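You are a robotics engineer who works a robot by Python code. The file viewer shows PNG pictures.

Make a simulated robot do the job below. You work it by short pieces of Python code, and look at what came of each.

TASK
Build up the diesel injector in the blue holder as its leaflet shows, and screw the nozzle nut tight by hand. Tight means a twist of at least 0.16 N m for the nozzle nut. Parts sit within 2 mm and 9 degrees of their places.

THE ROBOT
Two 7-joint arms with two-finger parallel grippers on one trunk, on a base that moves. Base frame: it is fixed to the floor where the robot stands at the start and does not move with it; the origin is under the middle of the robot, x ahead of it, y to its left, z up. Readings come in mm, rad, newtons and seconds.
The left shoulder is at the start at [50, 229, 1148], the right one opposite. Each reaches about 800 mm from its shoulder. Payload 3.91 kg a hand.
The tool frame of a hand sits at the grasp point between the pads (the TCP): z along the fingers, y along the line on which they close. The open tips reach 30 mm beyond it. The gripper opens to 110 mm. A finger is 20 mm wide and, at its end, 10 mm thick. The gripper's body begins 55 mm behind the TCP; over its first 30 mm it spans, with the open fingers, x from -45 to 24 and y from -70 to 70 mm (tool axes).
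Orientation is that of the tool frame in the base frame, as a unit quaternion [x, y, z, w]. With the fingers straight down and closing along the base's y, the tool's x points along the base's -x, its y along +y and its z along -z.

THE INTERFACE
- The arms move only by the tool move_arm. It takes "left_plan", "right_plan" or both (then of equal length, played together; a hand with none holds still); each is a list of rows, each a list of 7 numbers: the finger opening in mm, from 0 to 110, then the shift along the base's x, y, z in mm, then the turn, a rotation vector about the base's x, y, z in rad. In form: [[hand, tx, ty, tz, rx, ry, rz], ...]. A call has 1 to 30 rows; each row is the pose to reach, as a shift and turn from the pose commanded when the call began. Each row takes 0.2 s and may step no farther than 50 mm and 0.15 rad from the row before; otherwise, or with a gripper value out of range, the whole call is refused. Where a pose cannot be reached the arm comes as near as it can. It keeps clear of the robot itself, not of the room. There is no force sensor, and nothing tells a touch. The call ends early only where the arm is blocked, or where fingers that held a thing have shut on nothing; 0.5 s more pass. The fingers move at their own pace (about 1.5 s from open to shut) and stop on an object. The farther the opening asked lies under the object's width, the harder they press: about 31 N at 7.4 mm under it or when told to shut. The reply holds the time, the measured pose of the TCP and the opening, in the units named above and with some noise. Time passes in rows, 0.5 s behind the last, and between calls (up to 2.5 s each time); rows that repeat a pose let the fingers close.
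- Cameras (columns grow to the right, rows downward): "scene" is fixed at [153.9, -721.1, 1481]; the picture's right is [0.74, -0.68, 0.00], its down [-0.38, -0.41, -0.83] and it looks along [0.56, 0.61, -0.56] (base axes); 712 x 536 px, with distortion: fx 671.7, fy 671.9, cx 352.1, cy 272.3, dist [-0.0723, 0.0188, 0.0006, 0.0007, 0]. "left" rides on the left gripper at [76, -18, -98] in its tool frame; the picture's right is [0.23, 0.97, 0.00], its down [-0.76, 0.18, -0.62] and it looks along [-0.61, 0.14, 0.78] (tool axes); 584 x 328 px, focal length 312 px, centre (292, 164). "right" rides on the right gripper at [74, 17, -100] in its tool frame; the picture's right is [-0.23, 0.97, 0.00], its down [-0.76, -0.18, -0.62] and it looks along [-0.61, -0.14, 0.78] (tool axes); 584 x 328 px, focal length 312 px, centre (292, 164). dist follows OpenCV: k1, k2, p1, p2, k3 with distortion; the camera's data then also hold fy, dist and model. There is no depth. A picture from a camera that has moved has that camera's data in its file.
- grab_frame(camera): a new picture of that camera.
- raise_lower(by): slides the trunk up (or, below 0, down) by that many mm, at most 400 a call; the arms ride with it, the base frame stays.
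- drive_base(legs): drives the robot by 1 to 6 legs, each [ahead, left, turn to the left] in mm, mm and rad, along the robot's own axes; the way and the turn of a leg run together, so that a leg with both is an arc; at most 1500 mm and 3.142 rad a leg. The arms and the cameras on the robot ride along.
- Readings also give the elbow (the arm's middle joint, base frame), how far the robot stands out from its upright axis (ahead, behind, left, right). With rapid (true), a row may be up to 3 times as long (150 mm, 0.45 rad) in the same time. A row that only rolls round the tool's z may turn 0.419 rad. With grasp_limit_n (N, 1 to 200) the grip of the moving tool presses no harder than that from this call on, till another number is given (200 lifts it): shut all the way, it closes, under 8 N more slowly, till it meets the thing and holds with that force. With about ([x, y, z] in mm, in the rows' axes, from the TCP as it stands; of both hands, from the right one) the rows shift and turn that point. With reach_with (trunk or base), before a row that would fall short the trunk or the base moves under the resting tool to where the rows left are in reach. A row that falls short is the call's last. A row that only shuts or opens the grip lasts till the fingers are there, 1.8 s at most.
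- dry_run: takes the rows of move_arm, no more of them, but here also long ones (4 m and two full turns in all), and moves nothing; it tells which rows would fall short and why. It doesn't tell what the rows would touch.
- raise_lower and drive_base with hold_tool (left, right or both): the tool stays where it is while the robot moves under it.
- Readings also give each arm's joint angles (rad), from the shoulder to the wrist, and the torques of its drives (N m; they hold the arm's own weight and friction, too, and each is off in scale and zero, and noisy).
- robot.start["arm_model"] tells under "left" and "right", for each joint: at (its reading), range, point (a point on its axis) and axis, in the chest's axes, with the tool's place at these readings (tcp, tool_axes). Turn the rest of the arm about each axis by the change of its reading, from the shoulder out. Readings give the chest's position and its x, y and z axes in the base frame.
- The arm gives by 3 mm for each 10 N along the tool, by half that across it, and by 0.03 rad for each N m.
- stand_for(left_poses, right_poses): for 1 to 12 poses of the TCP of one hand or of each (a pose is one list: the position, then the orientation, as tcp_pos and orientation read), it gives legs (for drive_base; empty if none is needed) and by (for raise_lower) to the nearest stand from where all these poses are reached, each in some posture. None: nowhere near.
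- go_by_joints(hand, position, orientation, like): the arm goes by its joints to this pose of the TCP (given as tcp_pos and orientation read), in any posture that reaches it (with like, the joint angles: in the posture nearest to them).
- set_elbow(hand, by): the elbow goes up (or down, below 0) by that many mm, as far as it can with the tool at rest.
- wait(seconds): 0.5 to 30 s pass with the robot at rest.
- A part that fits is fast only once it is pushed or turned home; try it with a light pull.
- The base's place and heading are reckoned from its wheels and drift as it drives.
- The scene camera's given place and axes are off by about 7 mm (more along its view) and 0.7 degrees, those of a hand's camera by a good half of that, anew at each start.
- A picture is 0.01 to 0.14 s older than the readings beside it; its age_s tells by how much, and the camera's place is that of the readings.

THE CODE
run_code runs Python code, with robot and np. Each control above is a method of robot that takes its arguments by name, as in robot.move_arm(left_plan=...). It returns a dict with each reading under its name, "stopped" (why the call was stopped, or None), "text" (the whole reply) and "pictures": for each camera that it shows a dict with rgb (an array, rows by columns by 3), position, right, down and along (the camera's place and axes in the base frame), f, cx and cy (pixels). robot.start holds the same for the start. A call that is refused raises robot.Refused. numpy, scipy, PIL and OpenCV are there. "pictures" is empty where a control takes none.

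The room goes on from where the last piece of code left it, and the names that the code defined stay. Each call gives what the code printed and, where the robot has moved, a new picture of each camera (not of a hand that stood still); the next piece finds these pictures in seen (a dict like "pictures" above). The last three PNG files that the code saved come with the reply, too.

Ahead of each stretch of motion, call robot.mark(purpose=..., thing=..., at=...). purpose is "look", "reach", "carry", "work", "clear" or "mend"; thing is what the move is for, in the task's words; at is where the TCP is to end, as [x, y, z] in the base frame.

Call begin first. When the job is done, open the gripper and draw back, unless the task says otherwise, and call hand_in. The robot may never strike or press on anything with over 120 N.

Request:
begin()

```text
The code runs in /workdir/runs/start0.
time_s: 0.0
left_tcp_pos: [352.3, -6.3, 1144.5]
left_orientation: [0.0, 1.0, 0.0, 0.0]
left_finger_gap: 110.0
left_joint angles: [1.909, 0.237, -1.332, 1.73, -1.183, 1.819, -1.559]
left_joint torques: [16.84, 0.43, 6.45, -2.87, 0.11, 0.01, -0.05]
left_elbow: [338.3, 283.6, 1254.3]
right_tcp_pos: [346.0, -331.7, 1174.5]
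right_orientation: [0.001, 1.0, 0.0, 0.0]
right_finger_gap: 110.0
right_joint angles: [-0.098, 2.176, 0.475, 1.925, -0.885, 1.644, -2.581]
right_joint torques: [5.98, 7.09, 4.77, -3.71, 0.02, 0.04, 0.0]
right_elbow: [85.1, -478.7, 1330.0]
trunk travel left (down, up): [-368.0, 135.0]
robot x, y, heading: [1.4, -2.8, -0.001]
stands out: [408.0, 295.0, 339.0, 553.0]
chest position: [0.1, 0.9, 1146.3]
chest axes: [[1.0, 0.0, 0.0], [0.0, 1.0, 0.0], [0.0, 0.0, 1.0]]
at 0 s; pictures: scene, right, left
```

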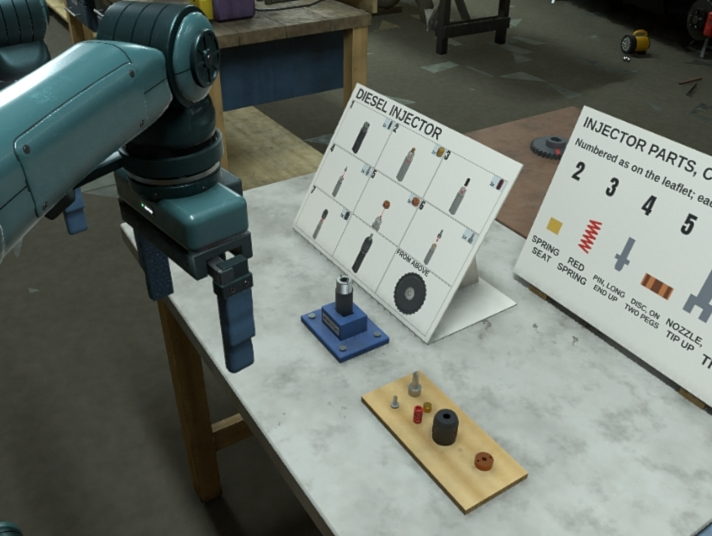

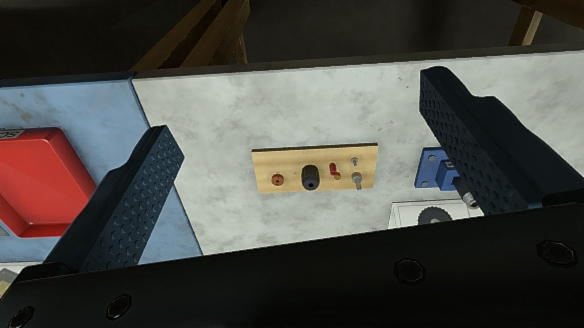

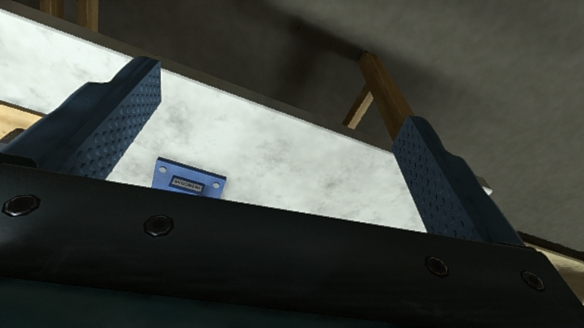

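```python
from PIL import Image
import cv2
print(robot.start.keys())
P=robot.start['pictures']
for k,v in P.items():
    print(k,{a:(b if a!='rgb' else b.shape) for a,b in v.items()})
def crop(img,box,s,name):
    im=Image.fromarray(np.asarray(img).astype(np.uint8)).crop(box)
    im=im.resize((int(im.width*s),int(im.height*s)),Image.BICUBIC); im.save(name)
crop(P['scene']['rgb'],(285,75,530,350),4,'a.png')
crop(P['scene']['rgb'],(500,95,712,410),3.5,'b.png')
crop(P['scene']['rgb'],(290,260,540,520),4,'c.png')
print(robot.start['arm_model'])
```

```text
dict_keys(['stopped', 'text', 'time_s', 'left_tcp_pos', 'left_orientation', 'left_finger_gap', 'left_joint angles', 'left_joint torques', 'left_elbow', 'right_tcp_pos', 'right_orientation', 'right_finger_gap', 'right_joint angles', 'right_joint torques', 'right_elbow', 'trunk travel left (down, up)', 'robot x, y, heading', 'stands out', 'chest position', 'chest axes', 'pictures', 'arm_model'])
scene {'position': array([ 153.9, -721.1, 1481. ]), 'right': array([ 0.737 , -0.6759,  0.    ]), 'down': array([-0.3781, -0.4123, -0.8289]), 'along': array([ 0.5603,  0.6109, -0.5594]), 'f': 671.7, 'cx': 352.1, 'cy': 272.3, 'fy': 671.9, 'dist': array([-0.0723,  0.0188,  0.0006,  0.0007,  0.    ]), 'model': 'radial', 'age_s': 0.037, 'rgb': (536, 712, 3)}
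right {'position': array([ 272.5, -316.5, 1274.8]), 'right': array([0.2273, 0.9738, 0.    ]), 'down': array([ 0.7608, -0.1777,  0.6243]), 'along': array([ 0.608 , -0.1419, -0.7812]), 'f': 311.8, 'cx': 292.0, 'cy': 164.0, 'age_s': 0.031, 'rgb': (328, 584, 3)}
left {'position': array([ 277.1,  -24. , 1241.5]), 'right': array([-0.227 ,  0.9739, -0.001 ]), 'down': array([0.7614, 0.178 , 0.6233]), 'along': array([ 0.6073,  0.1408, -0.782 ]), 'f': 311.8, 'cx': 292.0, 'cy': 164.0, 'age_s': 0.043, 'rgb': (328, 584, 3)}
{'left': {'at': [1.90922, 0.23719, -1.33134, 1.72997, -1.18351, 1.81776, -1.55945], 'range': [[-1.15192, 2.96706], [-0.40143, 2.56563], [-2.56563, 2.56563], [0.03491, 2.51327], [-2.86234, 2.86234], [-2.00713, 2.00713], [-3.00197, 3.00197]], 'point': [[50.0, 164.6, 0.0], [50.0, 229.0, 0.0], [135.3, 250.9, 30.0], [337.0, 282.9, 106.0], [354.5, 191.5, 136.8], [352.4, -6.3, 186.7], [352.3, -6.3, 131.7]], 'axis': [[0.0, -1.0, 0.0], [-0.3319, 0.0, 0.9433], [-0.9169, -0.235, -0.3226], [0.375, -0.2305, -0.8979], [0.0105, 0.9696, -0.2445], [0.9999, -0.0109, -0.0002], [0.0002, 0.0, 1.0]], 'slides': [False, False, False, False, False, False, False], 'tcp': [352.3, -6.3, -3.3], 'tool_axes': [[-1.0, -0.0005, 0.0002], [-0.0005, 1.0, 0.0], [-0.0002, 0.0, -1.0]]}, 'right': {'at': [-0.09739, 2.17712, 0.47525, 1.9258, -0.88471, 1.6434, -2.58082], 'range': [[-1.15192, 2.96706], [-0.40143, 2.56563], [-2.56563, 2.56563], [0.03491, 2.51327], [-2.86234, 2.86234], [-2.00713, 2.00713], [-3.00197, 3.00197]], 'point': [[50.0, -164.6, 0.0], [50.0, -229.0, 0.0], [55.1, -305.4, 52.7], [85.6, -478.5, 181.6], [174.1, -441.2, 201.2], [346.5, -333.1, 216.0], [346.5, -333.1, 161.0]], 'axis': [[0.0, -1.0, 0.0], [-0.9953, 0.0, 0.0972], [0.0554, -0.8217, 0.5672], [-0.3845, 0.5067, 0.7716], [0.8448, 0.5302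, 0.0727], [-0.5316, 0.847, -0.0001], [0.0003, 0.0, -1.0]], 'slides': [False, False, False, False, False, False, False], 'tcp': [346.5, -333.1, 26.0], 'tool_axes': [[-1.0, 0.0003, -0.0003], [0.0003, 1.0, 0.0], [0.0003, 0.0, -1.0]]}}
at 0 s; pictures: a.png, b.png, c.png
```

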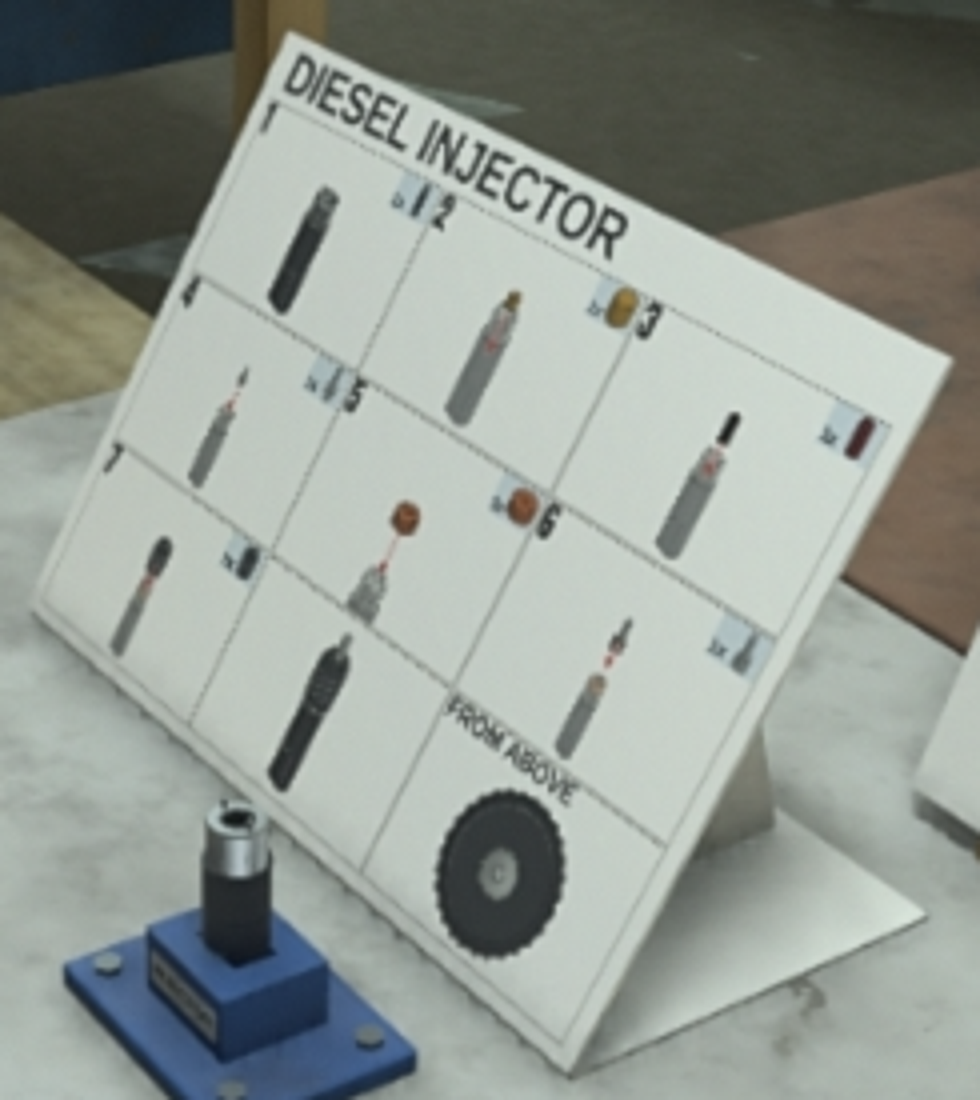

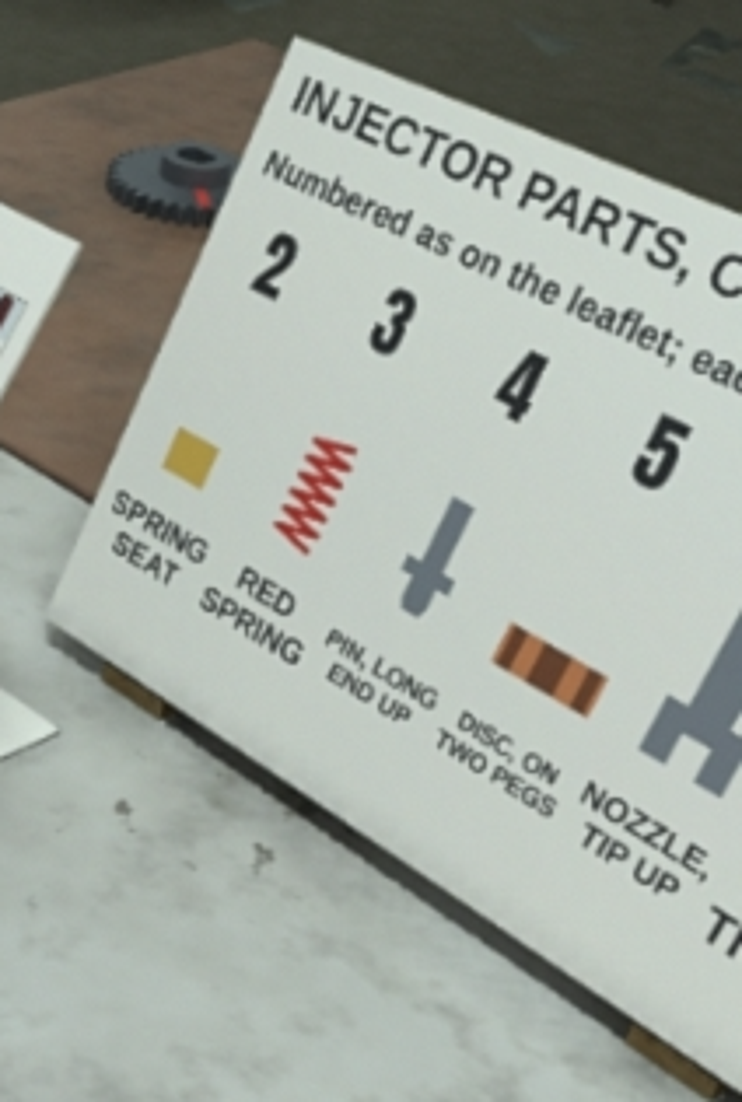

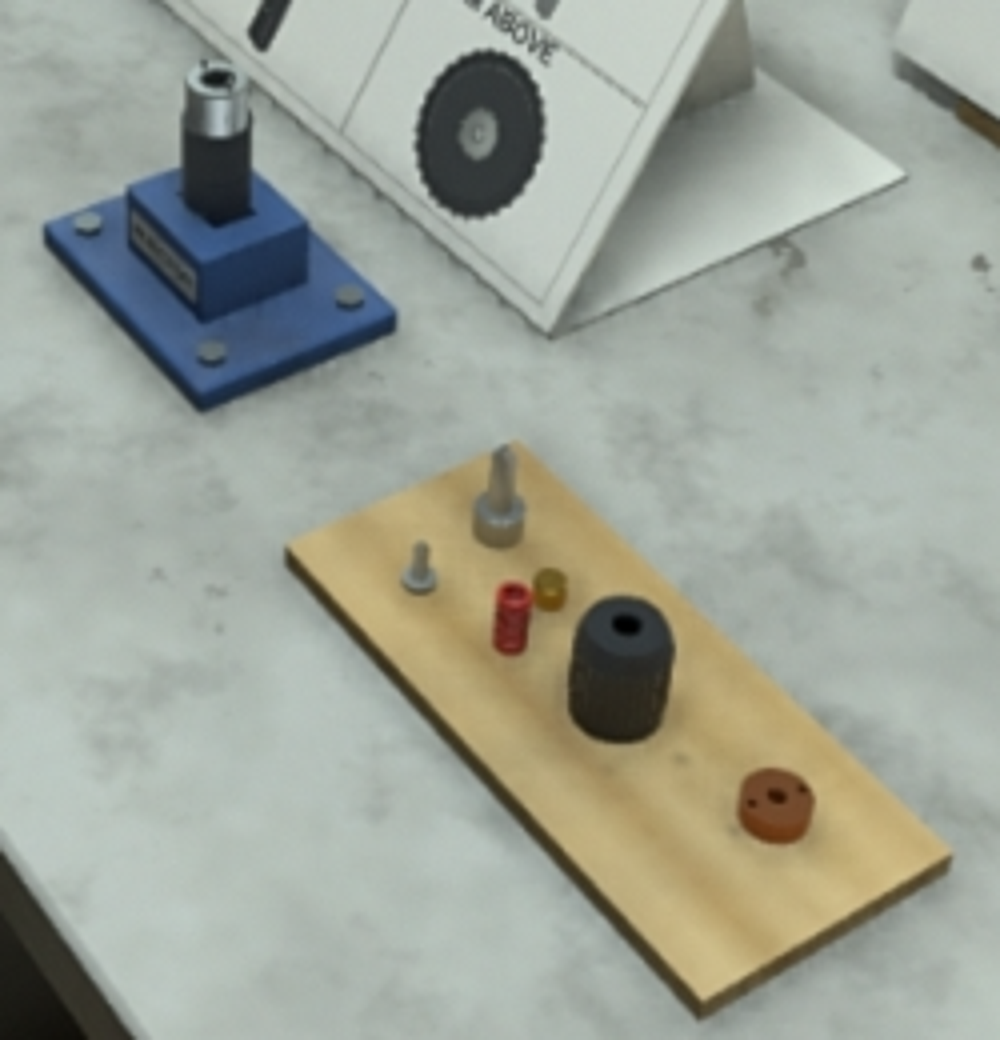

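```python
def avg(cam,n=6):
    fr=[]
    for i in range(n):
        r=robot.grab_frame(camera=cam); p=r['pictures'][cam]; fr.append(p['rgb'].astype(float))
    p=dict(p); p['rgb']=np.mean(fr,0); p['r']={k:v for k,v in r.items() if k!='pictures'}
    return p
r=robot.grab_frame(camera='right'); print(r['text'])
S0=avg('scene',10); R0=avg('right',10); L0=avg('left',4)
def crop(img,box,s,name,grid=0):
    a=np.clip(np.asarray(img),0,255).astype(np.uint8)
    im=Image.fromarray(a).crop(box)
    im=im.resize((int(im.width*s),int(im.height*s)),Image.LANCZOS)
    if grid:
        from PIL import ImageDraw
        d=ImageDraw.Draw(im)
        for x in range((box[0]//grid+1)*grid,box[2],grid):
            X=(x-box[0]+.5)*s; d.line([X,0,X,8],fill=(255,0,0)); d.text((X+2,8),str(x),fill=(255,0,0))
        for y in range((box[1]//grid+1)*grid,box[3],grid):
            Y=(y-box[1]+.5)*s; d.line([0,Y,8,Y],fill=(255,0,0)); d.text((10,Y-4),str(y),fill=(255,0,0))
    im.save(name); return im
crop(R0['rgb'],(240,130,500,235),4.5,'a.png',10)
crop(S0['rgb'],(355,360,535,520),6,'b.png',10)
crop(S0['rgb'],(295,262,395,367),10,'c.png',10)
```

```text
taken
at 0 s; pictures: a.png, b.png, c.png
```

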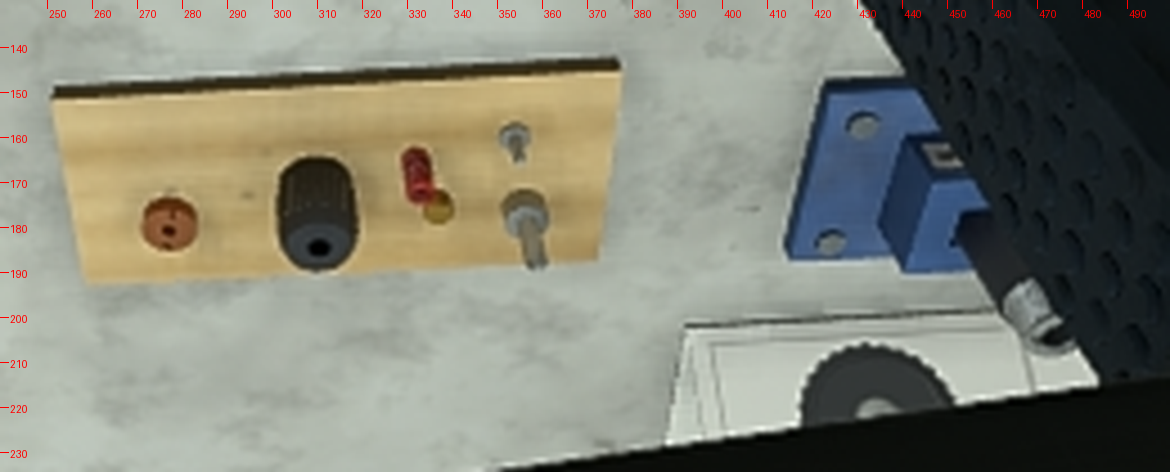

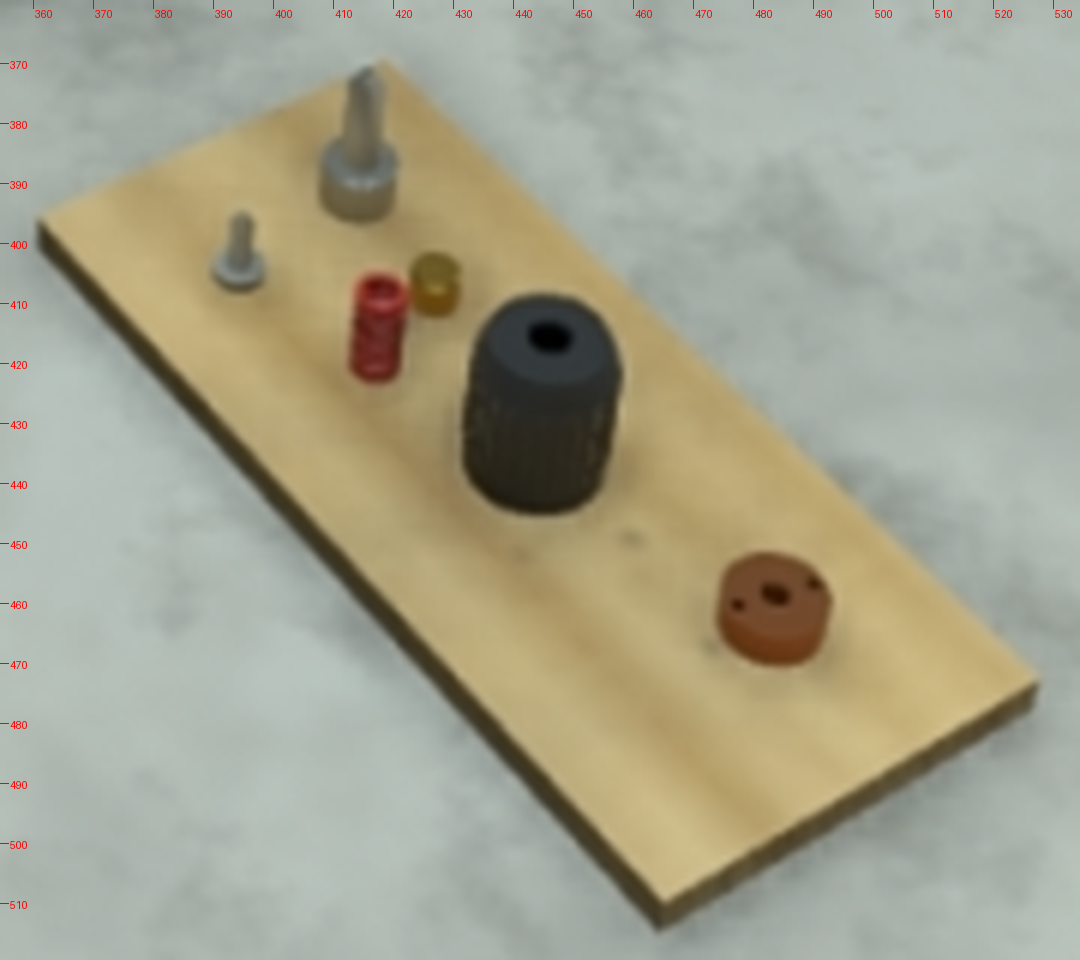

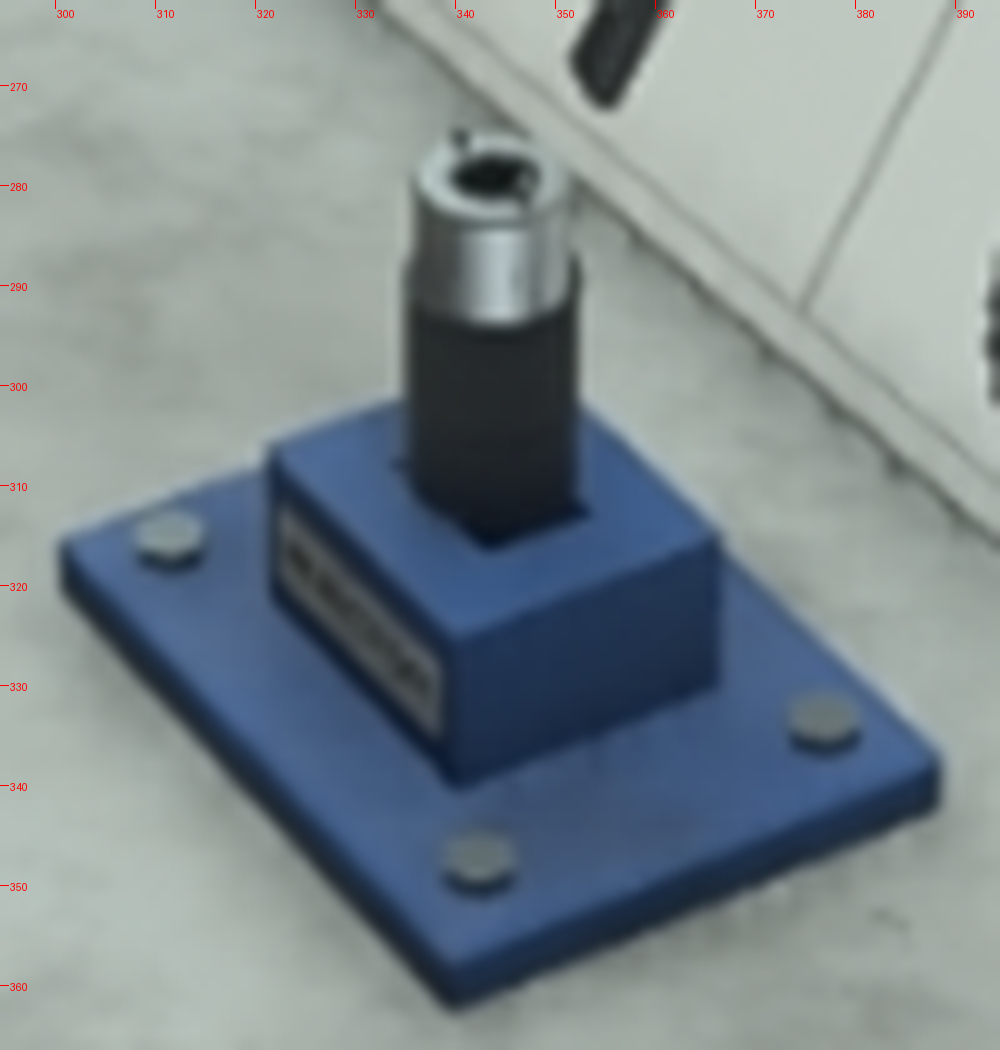

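```python
from scipy.spatial.transform import Rotation as Rot
from scipy.optimize import least_squares
np.set_printoptions(precision=2,suppress=True,linewidth=150)
def axes(p): return np.array([p['right'],p['down'],p['along']],float)
def ray(p,uv):
    x=(uv[0]-p['cx'])/p['f']; y=(uv[1]-p['cy'])/p.get('fy',p['f'])
    if 'dist' in p:
        K=np.array([[p['f'],0,p['cx']],[0,p['fy'],p['cy']],[0,0,1]])
        x,y=cv2.undistortPoints(np.array([[uv]],float),K,np.array(p['dist'],float))[0,0]
    d=axes(p).T@np.array([x,y,1]); return np.array(p['position'],float),d/np.linalg.norm(d)
def proj(p,X):
    X=np.atleast_2d(np.array(X,float)); c=(X-p['position'])@axes(p).T
    x=c[:,0]/c[:,2]; y=c[:,1]/c[:,2]
    if 'dist' in p:
        k1,k2,p1,p2,k3=p['dist']; r2=x*x+y*y; g=1+k1*r2+k2*r2*r2+k3*r2**3
        x,y=x*g+2*p1*x*y+p2*(r2+2*x*x), y*g+p1*(r2+2*y*y)+2*p2*x*y
    return np.c_[p['cx']+p['f']*x,p['cy']+p.get('fy',p['f'])*y].squeeze()
def tri(obs):
    A=np.zeros((3,3));b=np.zeros(3)
    rs=[ray(p,uv) for p,uv in obs]
    for o,d in rs:
        M=np.eye(3)-np.outer(d,d);A+=M;b+=M@o
    X=np.linalg.solve(A,b)
    return X,[round(float(np.linalg.norm(np.cross(X-o,d))),2) for o,d in rs]
def onz(p,uv,z):
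    o,d=ray(p,uv); return o+d*(z-o[2])/d[2]
ra=lambda x,y:(240+x/4.5-.5,130+y/4.5-.5)
sb=lambda x,y:(355+x/6-.5,360+y/6-.5)
sc=lambda x,y:(295+x/10-.5,262+y/10-.5)
pts={'bd_near_left':(sb(40,218),ra(620,70)),'bd_far_left':(sb(385,58),ra(598,260)),'bd_far_right':(sb(1039,680),ra(85,284)),'bd_near_right':(sb(663,904),ra(53,99)),
'nut_top':(sb(549,337),ra(318,247)),'disc_top':(sb(776,594),ra(169,231)),'spring_top':(sb(381,290),ra(420,192)),'seat_top':(sb(436,270),ra(438,210)),
'noz_tip':(sb(367,70),ra(539,265)),'pin_tip':(sb(242,216),ra(518,158)),'bolt_nr':(sc(479,858),ra(863,126)),'bolt_fr':(sc(824,716),ra(831,243)),'pl_nr':(sc(455,968),ra(826,92)),'pl_fr':(sc(940,762),ra(789,259)),'body_top':(sc(493,176),ra(1052,332))}
for k,(a,b) in pts.items(): print(k,*tri([(S0,a),(R0,b)]))
crop(L0['rgb'],(130,140,250,210),8,'a.png',10)
crop(S0['rgb'],(300,85,525,270),5,'b.png')
```

```text
bd_near_left [ 608.21 -243.75  834.38] [0.19, 0.19]
bd_far_left [ 706.51 -258.99  833.4 ] [0.48, 0.48]
bd_far_right [ 665.57 -475.44  837.14] [1.43, 1.43]
bd_near_right [ 568.74 -458.54  837.29] [0.86, 0.86]
nut_top [ 634.24 -368.84  874.63] [0.7, 0.7]
disc_top [ 636.89 -430.    846.43] [1.02, 1.02]
spring_top [ 629.75 -326.85  859.2 ] [0.1, 0.1]
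seat_top [ 654.24 -321.49  844.12] [0.2, 0.2]
noz_tip [ 667.37 -286.55  871.47] [0.18, 0.18]
pin_tip [ 627.27 -287.61  853.44] [0.66, 0.66]
bolt_nr [ 656.06 -152.4   835.69] [0.03, 0.03]
bolt_fr [ 716.94 -162.95  835.78] [0.26, 0.26]
pl_nr [ 639.04 -165.76  832.39] [0.56, 0.56]
pl_fr [ 726.1  -178.94  831.73] [0.56, 0.56]
body_top [ 694.46 -113.66  920.23] [0.03, 0.03]
at 0 s; pictures: a.png, b.png
```

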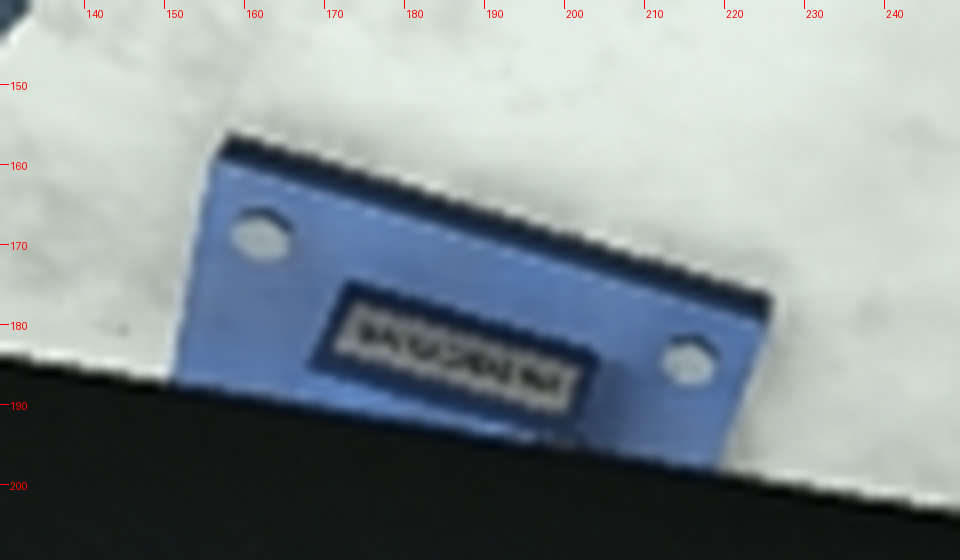

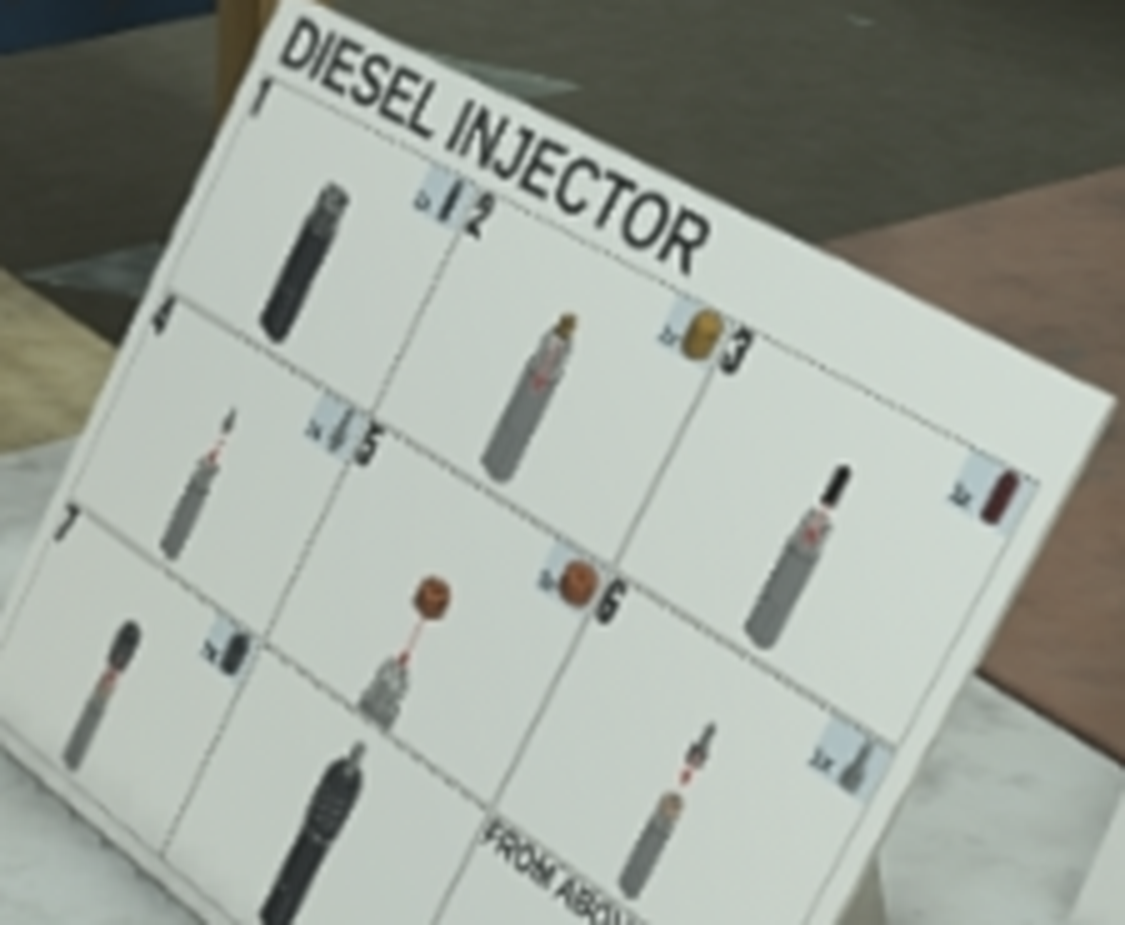

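```python
r=robot.grab_frame(camera='right'); print(r.keys())
A=np.array([np.r_[(p:=robot.grab_frame(camera='right')['pictures']['right'])['position'],p['along']*1000] for i in range(12)]); print(A.mean(0),A.std(0))
RD=Rot.from_quat([0,1,0,0])
def Ryaw(d): return Rot.from_euler('z',d,degrees=True)*RD
def pose(x,y,z,yaw): return [x,y,z]+list(Ryaw(yaw).as_quat())
ps=[pose(654,-321,868,5),pose(630,-327,875,0),pose(627,-288,870,0),pose(667,-286,880,0),pose(634,-369,880,-10),pose(637,-430,868,-10),pose(694,-114,950,-99),pose(694,-114,1030,-99),pose(694,-114,950,0),pose(694,-114,950,-200)]
print(robot.stand_for(right_poses=ps))
for uv in [(122,226),(250,420),(330,535)]: print('edge',onz(S0,uv,825))
for uv in [(140,77),(400,60),(580,50)]: print('edgeR',onz(R0,uv,825))
print('leaflet',onz(S0,(428,344),825),onz(S0,(293,228),825),onz(S0,(516,304),825),'sign',onz(S0,(514,277),825),onz(S0,(700,408),825))
print('leg',onz(S0,(208,500),0))
```

```text
dict_keys(['stopped', 'text', 'taken', 'pictures'])
[ 272.5 -316.5 1274.8  608.  -141.9 -781.2] [0. 0. 0. 0. 0. 0.]
{'stopped': None, 'text': 'legs: [[225.0, 0.0, 0.0]]\nby: 0.0', 'legs': [[225.0, 0.0, 0.0]], 'by': 0.0, 'pictures': {}}
edge [587.67 420.92 825.  ]
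edge [ 475.62 -170.58  825.  ]
edge [ 439.69 -373.01  825.  ]
edgeR [ 406.64 -583.46  825.  ]
edgeR [ 469.33 -200.73  825.  ]
edgeR [513.02  50.01 825.  ]
leaflet [ 764.66 -224.65  825.  ] [830.25 185.73 825.  ] [ 946.11 -254.47  825.  ] sign [1008.09 -205.17  825.  ] [ 937.29 -569.44  825.  ]
leg [629.31 361.18  -0.  ]
at 0 s; pictures: scene
```

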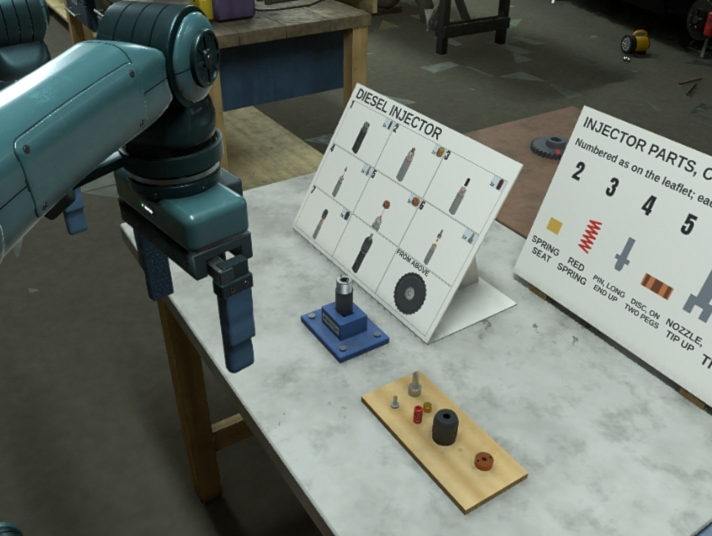

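```python
t0=np.array(robot.start['right_tcp_pos'])
for D in ([190,45,0],):
    rows=[]
    for x,y,z,yaw in [(654,-321,960,-145),(654,-321,866,-145),(654,-321,970,-145),(694,-114,970,-99),(694,-114,950,-99),(630,-327,870,-99),(637,-430,866,-180),(694,-114,1030,-99),(694,-114,950,-10),(694,-114,950,-150),(694,-114,950,-280)]:
        rows.append([30,*(np.array([x,y,z])-D-t0),0,0,np.radians(yaw)])
    try: print(robot.dry_run(right_plan=rows)['text'])
    except Exception as e: print(e)
```

```text
right hand would fall short: row 4, 5, 8, 9, 10, 11 (row 4: joint 1, 2 at its end (1 is at the shoulder); short by 19.0 mm and 0.07 rad; another posture of the arm reaches the last pose; with reach_with the robot looks for a place from which the rows are in reach)
at 0 s; pictures: scene
```

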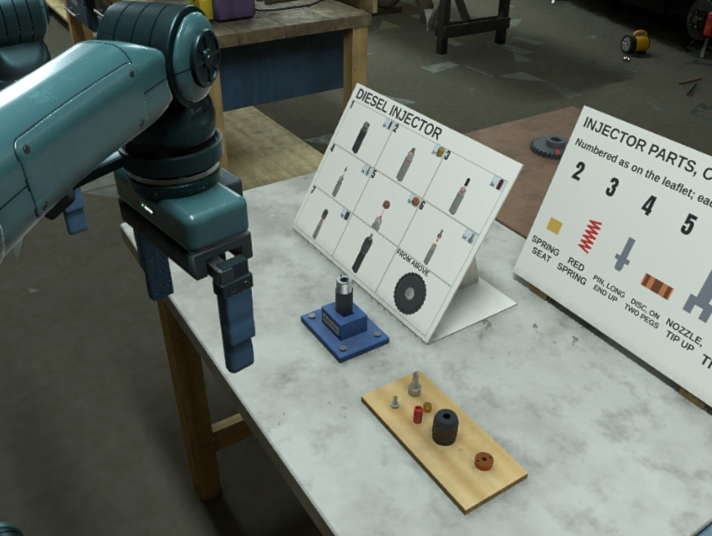

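```python
for D in ([190,110,0],[200,130,0],[225,100,0],[210,150,0],[180,150,0]):
    rows=[]
    for x,y,z,yaw in [(654,-321,960,-145),(654,-321,866,-145),(654,-321,970,-145),(694,-114,970,-99),(694,-114,950,-99),(630,-327,870,-99),(637,-430,866,-180),(694,-114,1030,-99),(694,-114,950,-10),(694,-114,950,-150),(694,-114,950,-280),(720,-90,950,-99)]:
        rows.append([30,*(np.array([x,y,z])-D-t0),0,0,np.radians(yaw)])
    try: print(D,robot.dry_run(right_plan=rows)['text'])
    except Exception as e: print(e)
```

```text
[190, 110, 0] right hand would fall short: row 12 (row 12: joint 1, 2 at its end (1 is at the shoulder); short by 12.0 mm and 0.855 rad; another posture of the arm reaches the last pose; with reach_with the robot looks for a place from which the rows are in reach)
[200, 130, 0] every row is in reach
[225, 100, 0] every row is in reach
[210, 150, 0] every row is in reach
[180, 150, 0] every row is in reach
at 0 s; pictures: scene
```

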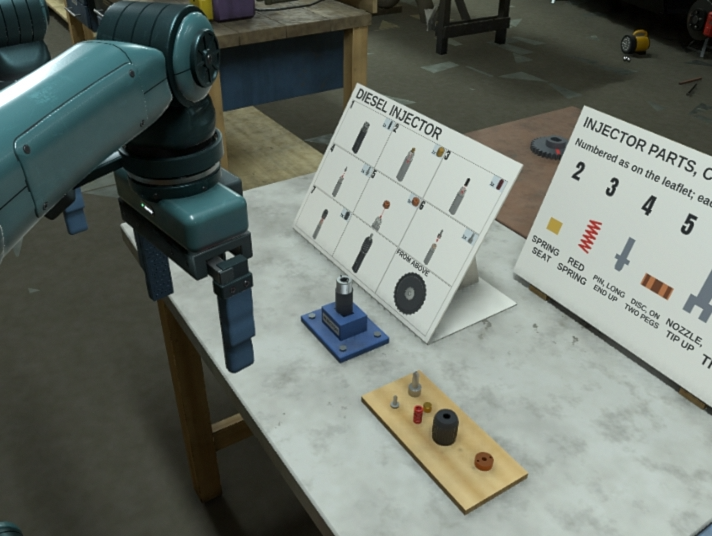

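```python
robot.mark(purpose="reach",thing="spring seat",at=[561,-182,1174])
r=robot.drive_base(legs=[[215,150,0]]); print(r['text'])
rd=r
R1=avg('right',8); S1=avg('scene',8); L1=avg('left',8)
```

```text
time_s: 2.3
left_tcp_pos: [577.2, 143.1, 1144.2]
left_orientation: [0.002, 1.0, 0.001, 0.001]
left_finger_gap: 110.0
left_joint angles: [1.909, 0.237, -1.332, 1.73, -1.183, 1.819, -1.559]
left_joint torques: [17.0, 0.53, 6.75, -2.63, 0.12, -0.05, -0.04]
left_elbow: [565.6, 431.2, 1256.2]
right_tcp_pos: [570.1, -182.6, 1173.2]
right_orientation: [0.001, 1.0, 0.0, 0.0]
right_finger_gap: 110.0
right_joint angles: [-0.098, 2.176, 0.475, 1.925, -0.885, 1.644, -2.581]
right_joint torques: [6.08, 6.71, 4.82, -3.58, 0.02, 0.03, -0.01]
right_elbow: [308.3, -327.9, 1329.0]
trunk travel left (down, up): [-368.0, 135.0]
robot x, y, heading: [228.1, 147.6, -0.003]
stands out: [409.0, 295.0, 339.0, 553.0]
chest position: [224.3, 149.8, 1147.3]
chest axes: [[1.0, -0.0035, -0.0002], [0.0035, 1.0, -0.0003], [0.0002, 0.0003, 1.0]]
at 2 s; pictures: scene, right, left
```

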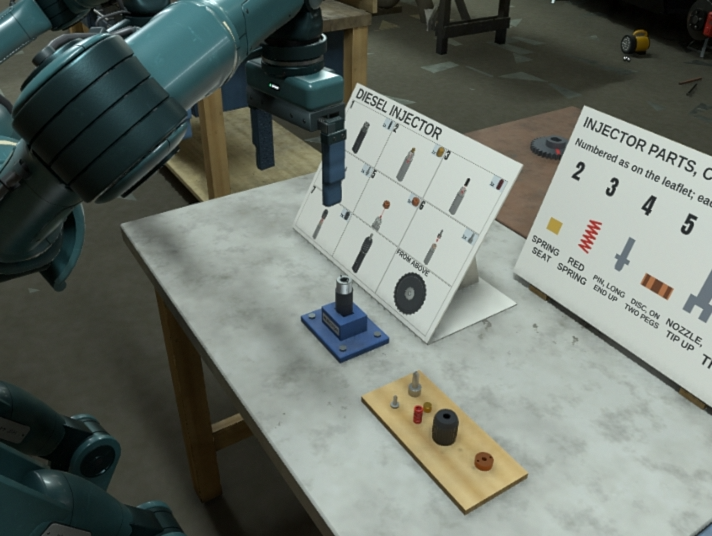

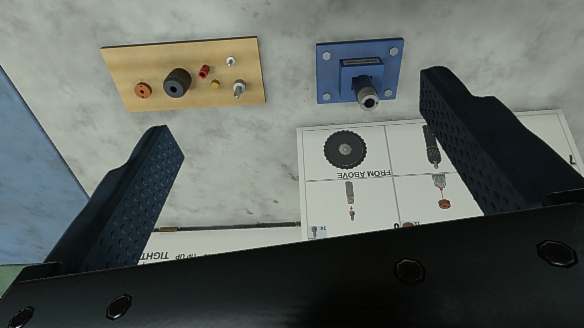

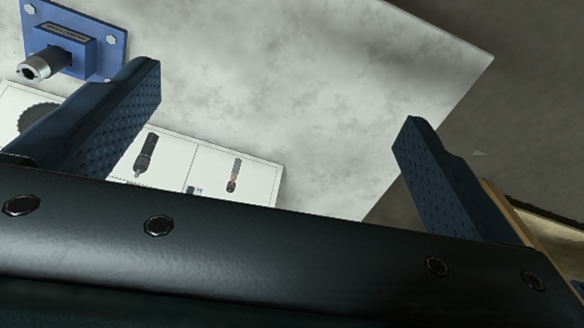

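```python
crop(R1['rgb'],(95,30,275,120),6,'a.png',10)
crop(R1['rgb'],(310,30,410,120),10,'b.png',10)
crop(L1['rgb'],(5,0,135,90),8,'c.png',10)
print({k:v for k,v in R1.items() if k!='rgb'})
```

```text
{'position': array([ 498.3, -167.6, 1273.6]), 'right': array([ 0.23,  0.97, -0.  ]), 'down': array([ 0.76, -0.18,  0.62]), 'along': array([ 0.61, -0.14, -0.78]), 'f': 311.8, 'cx': 292.0, 'cy': 164.0, 'age_s': 0.026, 'r': {'stopped': None, 'text': 'taken', 'taken': ''}}
at 2 s; pictures: a.png, b.png, c.png
```

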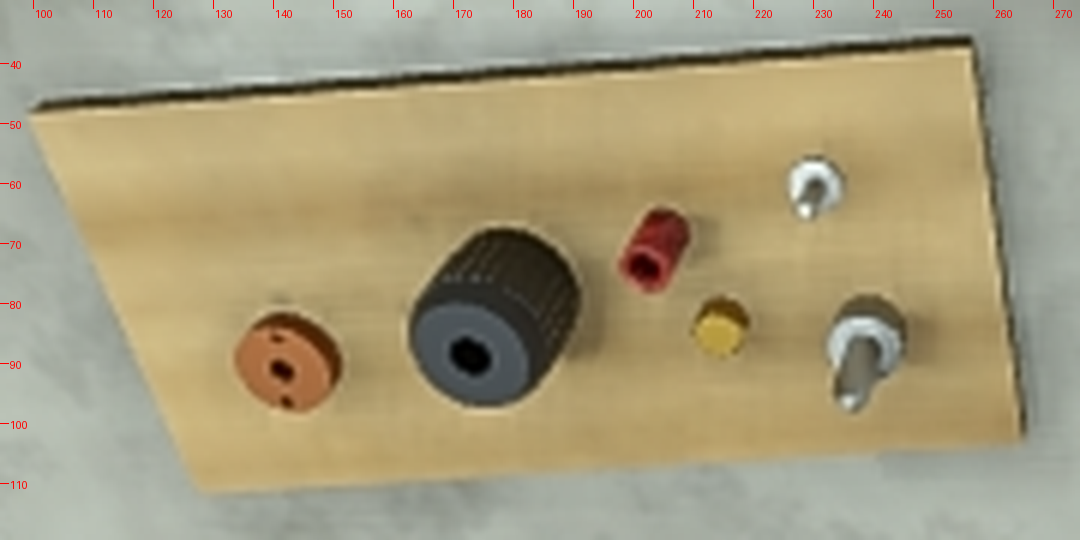

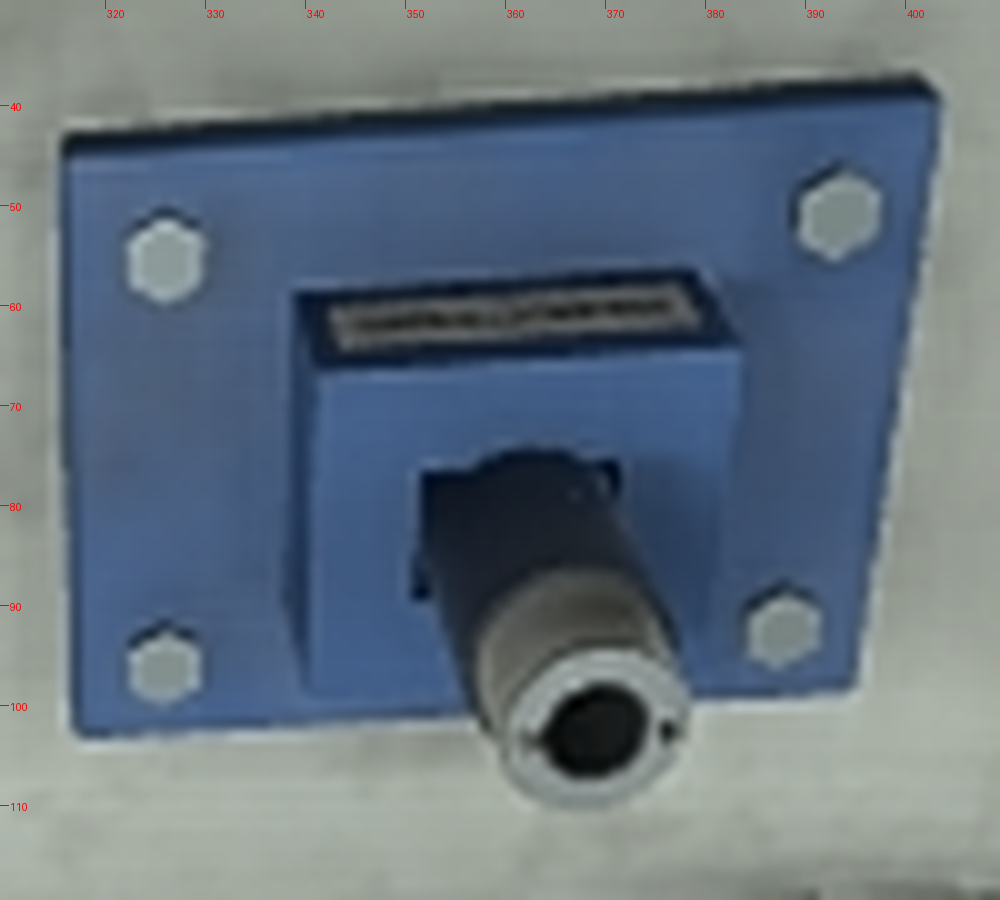

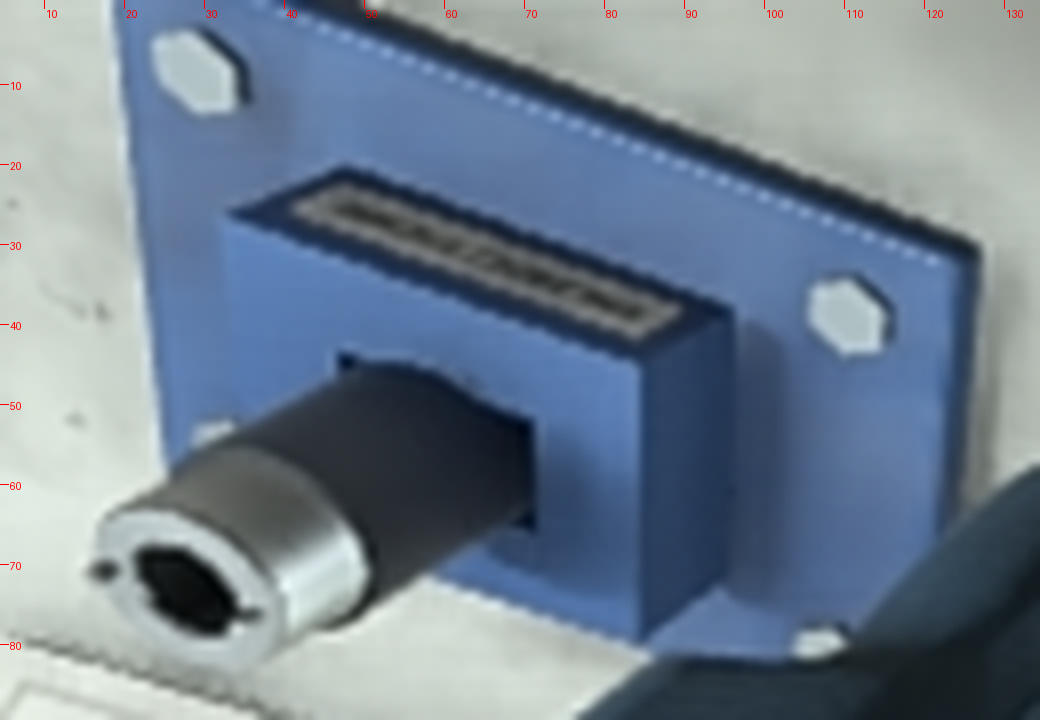

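```python
a1=lambda x,y:(95+x/6-.5,30+y/6-.5); b1=lambda x,y:(310+x/10-.5,30+y/10-.5); c1=lambda x,y:(5+x/8-.5,y/8-.5)
o1={'bd_near_left':a1(970,47),'bd_far_left':a1(1022,444),'bd_far_right':a1(198,494),'bd_near_right':a1(28,115),'nut_top':a1(470,356),'disc_top':a1(282,370),'spring_top':a1(644,268),'seat_top':a1(718,334),'noz_tip':a1(849,402),'pin_tip':a1(807,209),
'bolt_nr':b1(166,260),'bolt_fr':b1(164,669),'bolt_nl':b1(840,214),'bolt_fl':b1(784,631),'pl_nr':b1(66,158),'pl_fr':b1(79,739),'body_top':b1(595,730)}
for k in o1:
    if k in pts: print(k,*tri([(S0,pts[k][0]),(R1,o1[k])]),'|',*tri([(R0,pts[k][1]),(R1,o1[k])]))
for k,uv in {'bolt_nr':c1(195,73),'bolt_nl':c1(847,317),'body_top':c1(188,590)}.items(): print(k,*tri([(L1,uv),(R1,o1[k])]))
```

```text
bd_near_left [ 610.86 -244.38  834.72] [2.48, 2.48] | [ 613.17 -244.62  829.7 ] [2.15, 2.15]
bd_far_left [ 707.93 -260.8   835.53] [3.15, 3.15] | [ 710.93 -260.59  832.14] [2.72, 2.72]
bd_far_right [ 670.75 -475.62  835.28] [4.52, 4.52] | [ 675.96 -479.99  830.1 ] [2.1, 2.1]
bd_near_right [ 573.27 -459.13  836.07] [4.33, 4.33] | [ 576.85 -463.2   830.07] [2.54, 2.54]
nut_top [ 638.49 -368.83  873.64] [3.66, 3.66] | [ 642.36 -371.19  868.96] [2.14, 2.14]
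disc_top [ 641.35 -430.09  844.93] [3.88, 3.88] | [ 645.48 -433.37  840.15] [1.99, 1.99]
spring_top [ 633.27 -327.33  859.42] [3.29, 3.29] | [ 636.63 -328.84  853.98] [2.52, 2.52]
seat_top [ 657.7  -322.18  845.04] [3.34, 3.34] | [ 661.56 -323.67  838.5 ] [2.85, 2.85]
noz_tip [ 669.35 -288.38  874.2 ] [3.34, 3.34] | [ 672.74 -288.7   868.94] [3.29, 3.29]
pin_tip [ 631.07 -287.81  853.8 ] [2.87, 2.87] | [ 634.58 -289.11  846.34] [2.58, 2.58]
bolt_nr [ 655.47 -156.25  839.72] [2.28, 2.28] | [ 657.   -154.88  836.85] [2.76, 2.76]
bolt_fr [ 716.14 -166.73  839.95] [2.65, 2.65] | [ 718.31 -165.35  837.18] [2.93, 2.93]
pl_nr [ 640.6  -167.3   834.19] [2.06, 2.06] | [ 643.   -166.36  828.66] [2.24, 2.24]
pl_fr [ 727.08 -181.39  834.29] [3.23, 3.23] | [ 730.36 -180.37  830.75] [2.88, 2.88]
body_top [ 694.79 -116.22  922.85] [2.27, 2.27] | [ 697.98 -114.48  918.78] [2.33, 2.33]
bolt_nr [ 656.77 -157.18  838.83] [1.15, 1.15]
bolt_nl [670.78 -66.24 841.82] [1.08, 1.08]
body_top [ 694.61 -117.14  923.18] [2.12, 2.12]
at 2 s; pictures: none, as the robot has not moved
```

```python
cmd={'p':np.array([571.5,-183.3,1173.4]),'yaw':-0.15,'g':110.}
LOG=[]; V={'R0':R0,'R1':R1}; SC={'S0':S0,'S1':S1}
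def plan(wps,v=35.,w=0.14):
    # wps: list of (pos,yaw,grip[,step]); absolute commanded poses, fingers down
    rows=[];p0=cmd['p'].copy();y0=cmd['yaw'];p=p0.copy();y=y0
    for wp in wps:
        q=np.array(wp[0],float);yy=wp[1];g=wp[2];vv=wp[3] if len(wp)>3 else v
        d=np.linalg.norm(q-p)
        n=max(1,int(np.ceil(d/vv)),int(np.ceil(abs(np.radians(yy-y))/w)))
        for i in range(1,n+1):
            t=i/n; rows.append([float(g),*map(float,p+(q-p)*t-p0),0.,0.,float(np.radians(y+(yy-y)*t-y0))])
        p=q;y=yy
    return rows,p,y,g
def show(r):
    q=Rot.from_quat(r['right_orientation']); e=(q*Ryaw(cmd['yaw']).inv()).as_rotvec()
    print('t',r['time_s'],'stop',r['stopped'],'cmd',cmd['p'],round(cmd['yaw'],1),'meas-cmd',np.array(r['right_tcp_pos'])-cmd['p'],'rot mrad',e*1000,'gap',r['right_finger_gap'])
    print('   q',r['right_joint angles'],'tq',r['right_joint torques'],'trunk',r['trunk travel left (down, up)'])
def go(wps,name=None,v=35.,w=0.14,n=6,**kw):
    rows,p,y,g=plan(wps,v,w)
    r=robot.move_arm(right_plan=rows,**kw)
    cmd.update(p=p,yaw=y,g=g); show(r)
    LOG.append((name,dict(cmd),{k:v for k,v in r.items() if k!='pictures'}))
    if r['stopped'] or 'short' in r['text']: print(r['text'])
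    if name: snap(name,n)
    return r
def snap(name,n=6):
    V[name]=avg('right',n); SC[name]=avg('scene',n); V[name]['cmd']=dict(cmd); V[name]['rd']=LOG[-1][2]
    l=robot.grab_frame(camera='left')['pictures']['left']; V[name]['left']=l
    print('   cam-cmd in tool',Ryaw(cmd['yaw']).inv().apply(V[name]['position']-cmd['p']),'leftcam',l['position'],'lefttcp',LOG[-1][2]['left_tcp_pos'])
def full(name,f='a.png',s=2): crop(V[name]['rgb'],(0,0,584,328),s,f,50)
robot.mark(purpose="reach",thing="spring seat",at=[660,-324,868])
r=go([((635,-285,1010),-95,40)],'A1')
r=go([((660,-324,925),-145,26)],'A2')
print(L1['position'])
full('A1','a.png');full('A2','b.png')
```

```text
t 5.1 stop None cmd [ 635. -285. 1010.] -95 meas-cmd [-1.2 -1.3 -0.2] rot mrad [-2.7   2.95  0.98] gap 40.2
   q [-0.375, 2.206, 0.072, 1.761, -1.014, 1.152, -1.276] tq [8.4, 8.46, 4.82, -2.84, -0.08, -0.07, -0.04] trunk [-368.0, 135.0]
   cam-cmd in tool [ 72.5   17.45 -99.6 ] leftcam [ 502.5  127.2 1241.7] lefttcp [577.4, 143.0, 1144.2]
t 7.0 stop None cmd [ 660. -324.  925.] -145 meas-cmd [-2.2 -0.4 -0.6] rot mrad [ 3.21  3.11 -7.84] gap 26.1
   q [-0.684, 2.265, 0.031, 1.578, -0.892, 0.908, -0.579] tq [10.16, 7.23, 3.8, -2.82, -0.07, -0.05, -0.06] trunk [-368.0, 135.0]
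   cam-cmd in tool [  72.09   18.74 -100.6 ] leftcam [ 502.4  127.3 1241.8] lefttcp [577.4, 143.1, 1144.3]
[ 502.3  127.3 1241.7]
at 7 s; pictures: scene, right, a.png, b.png
```

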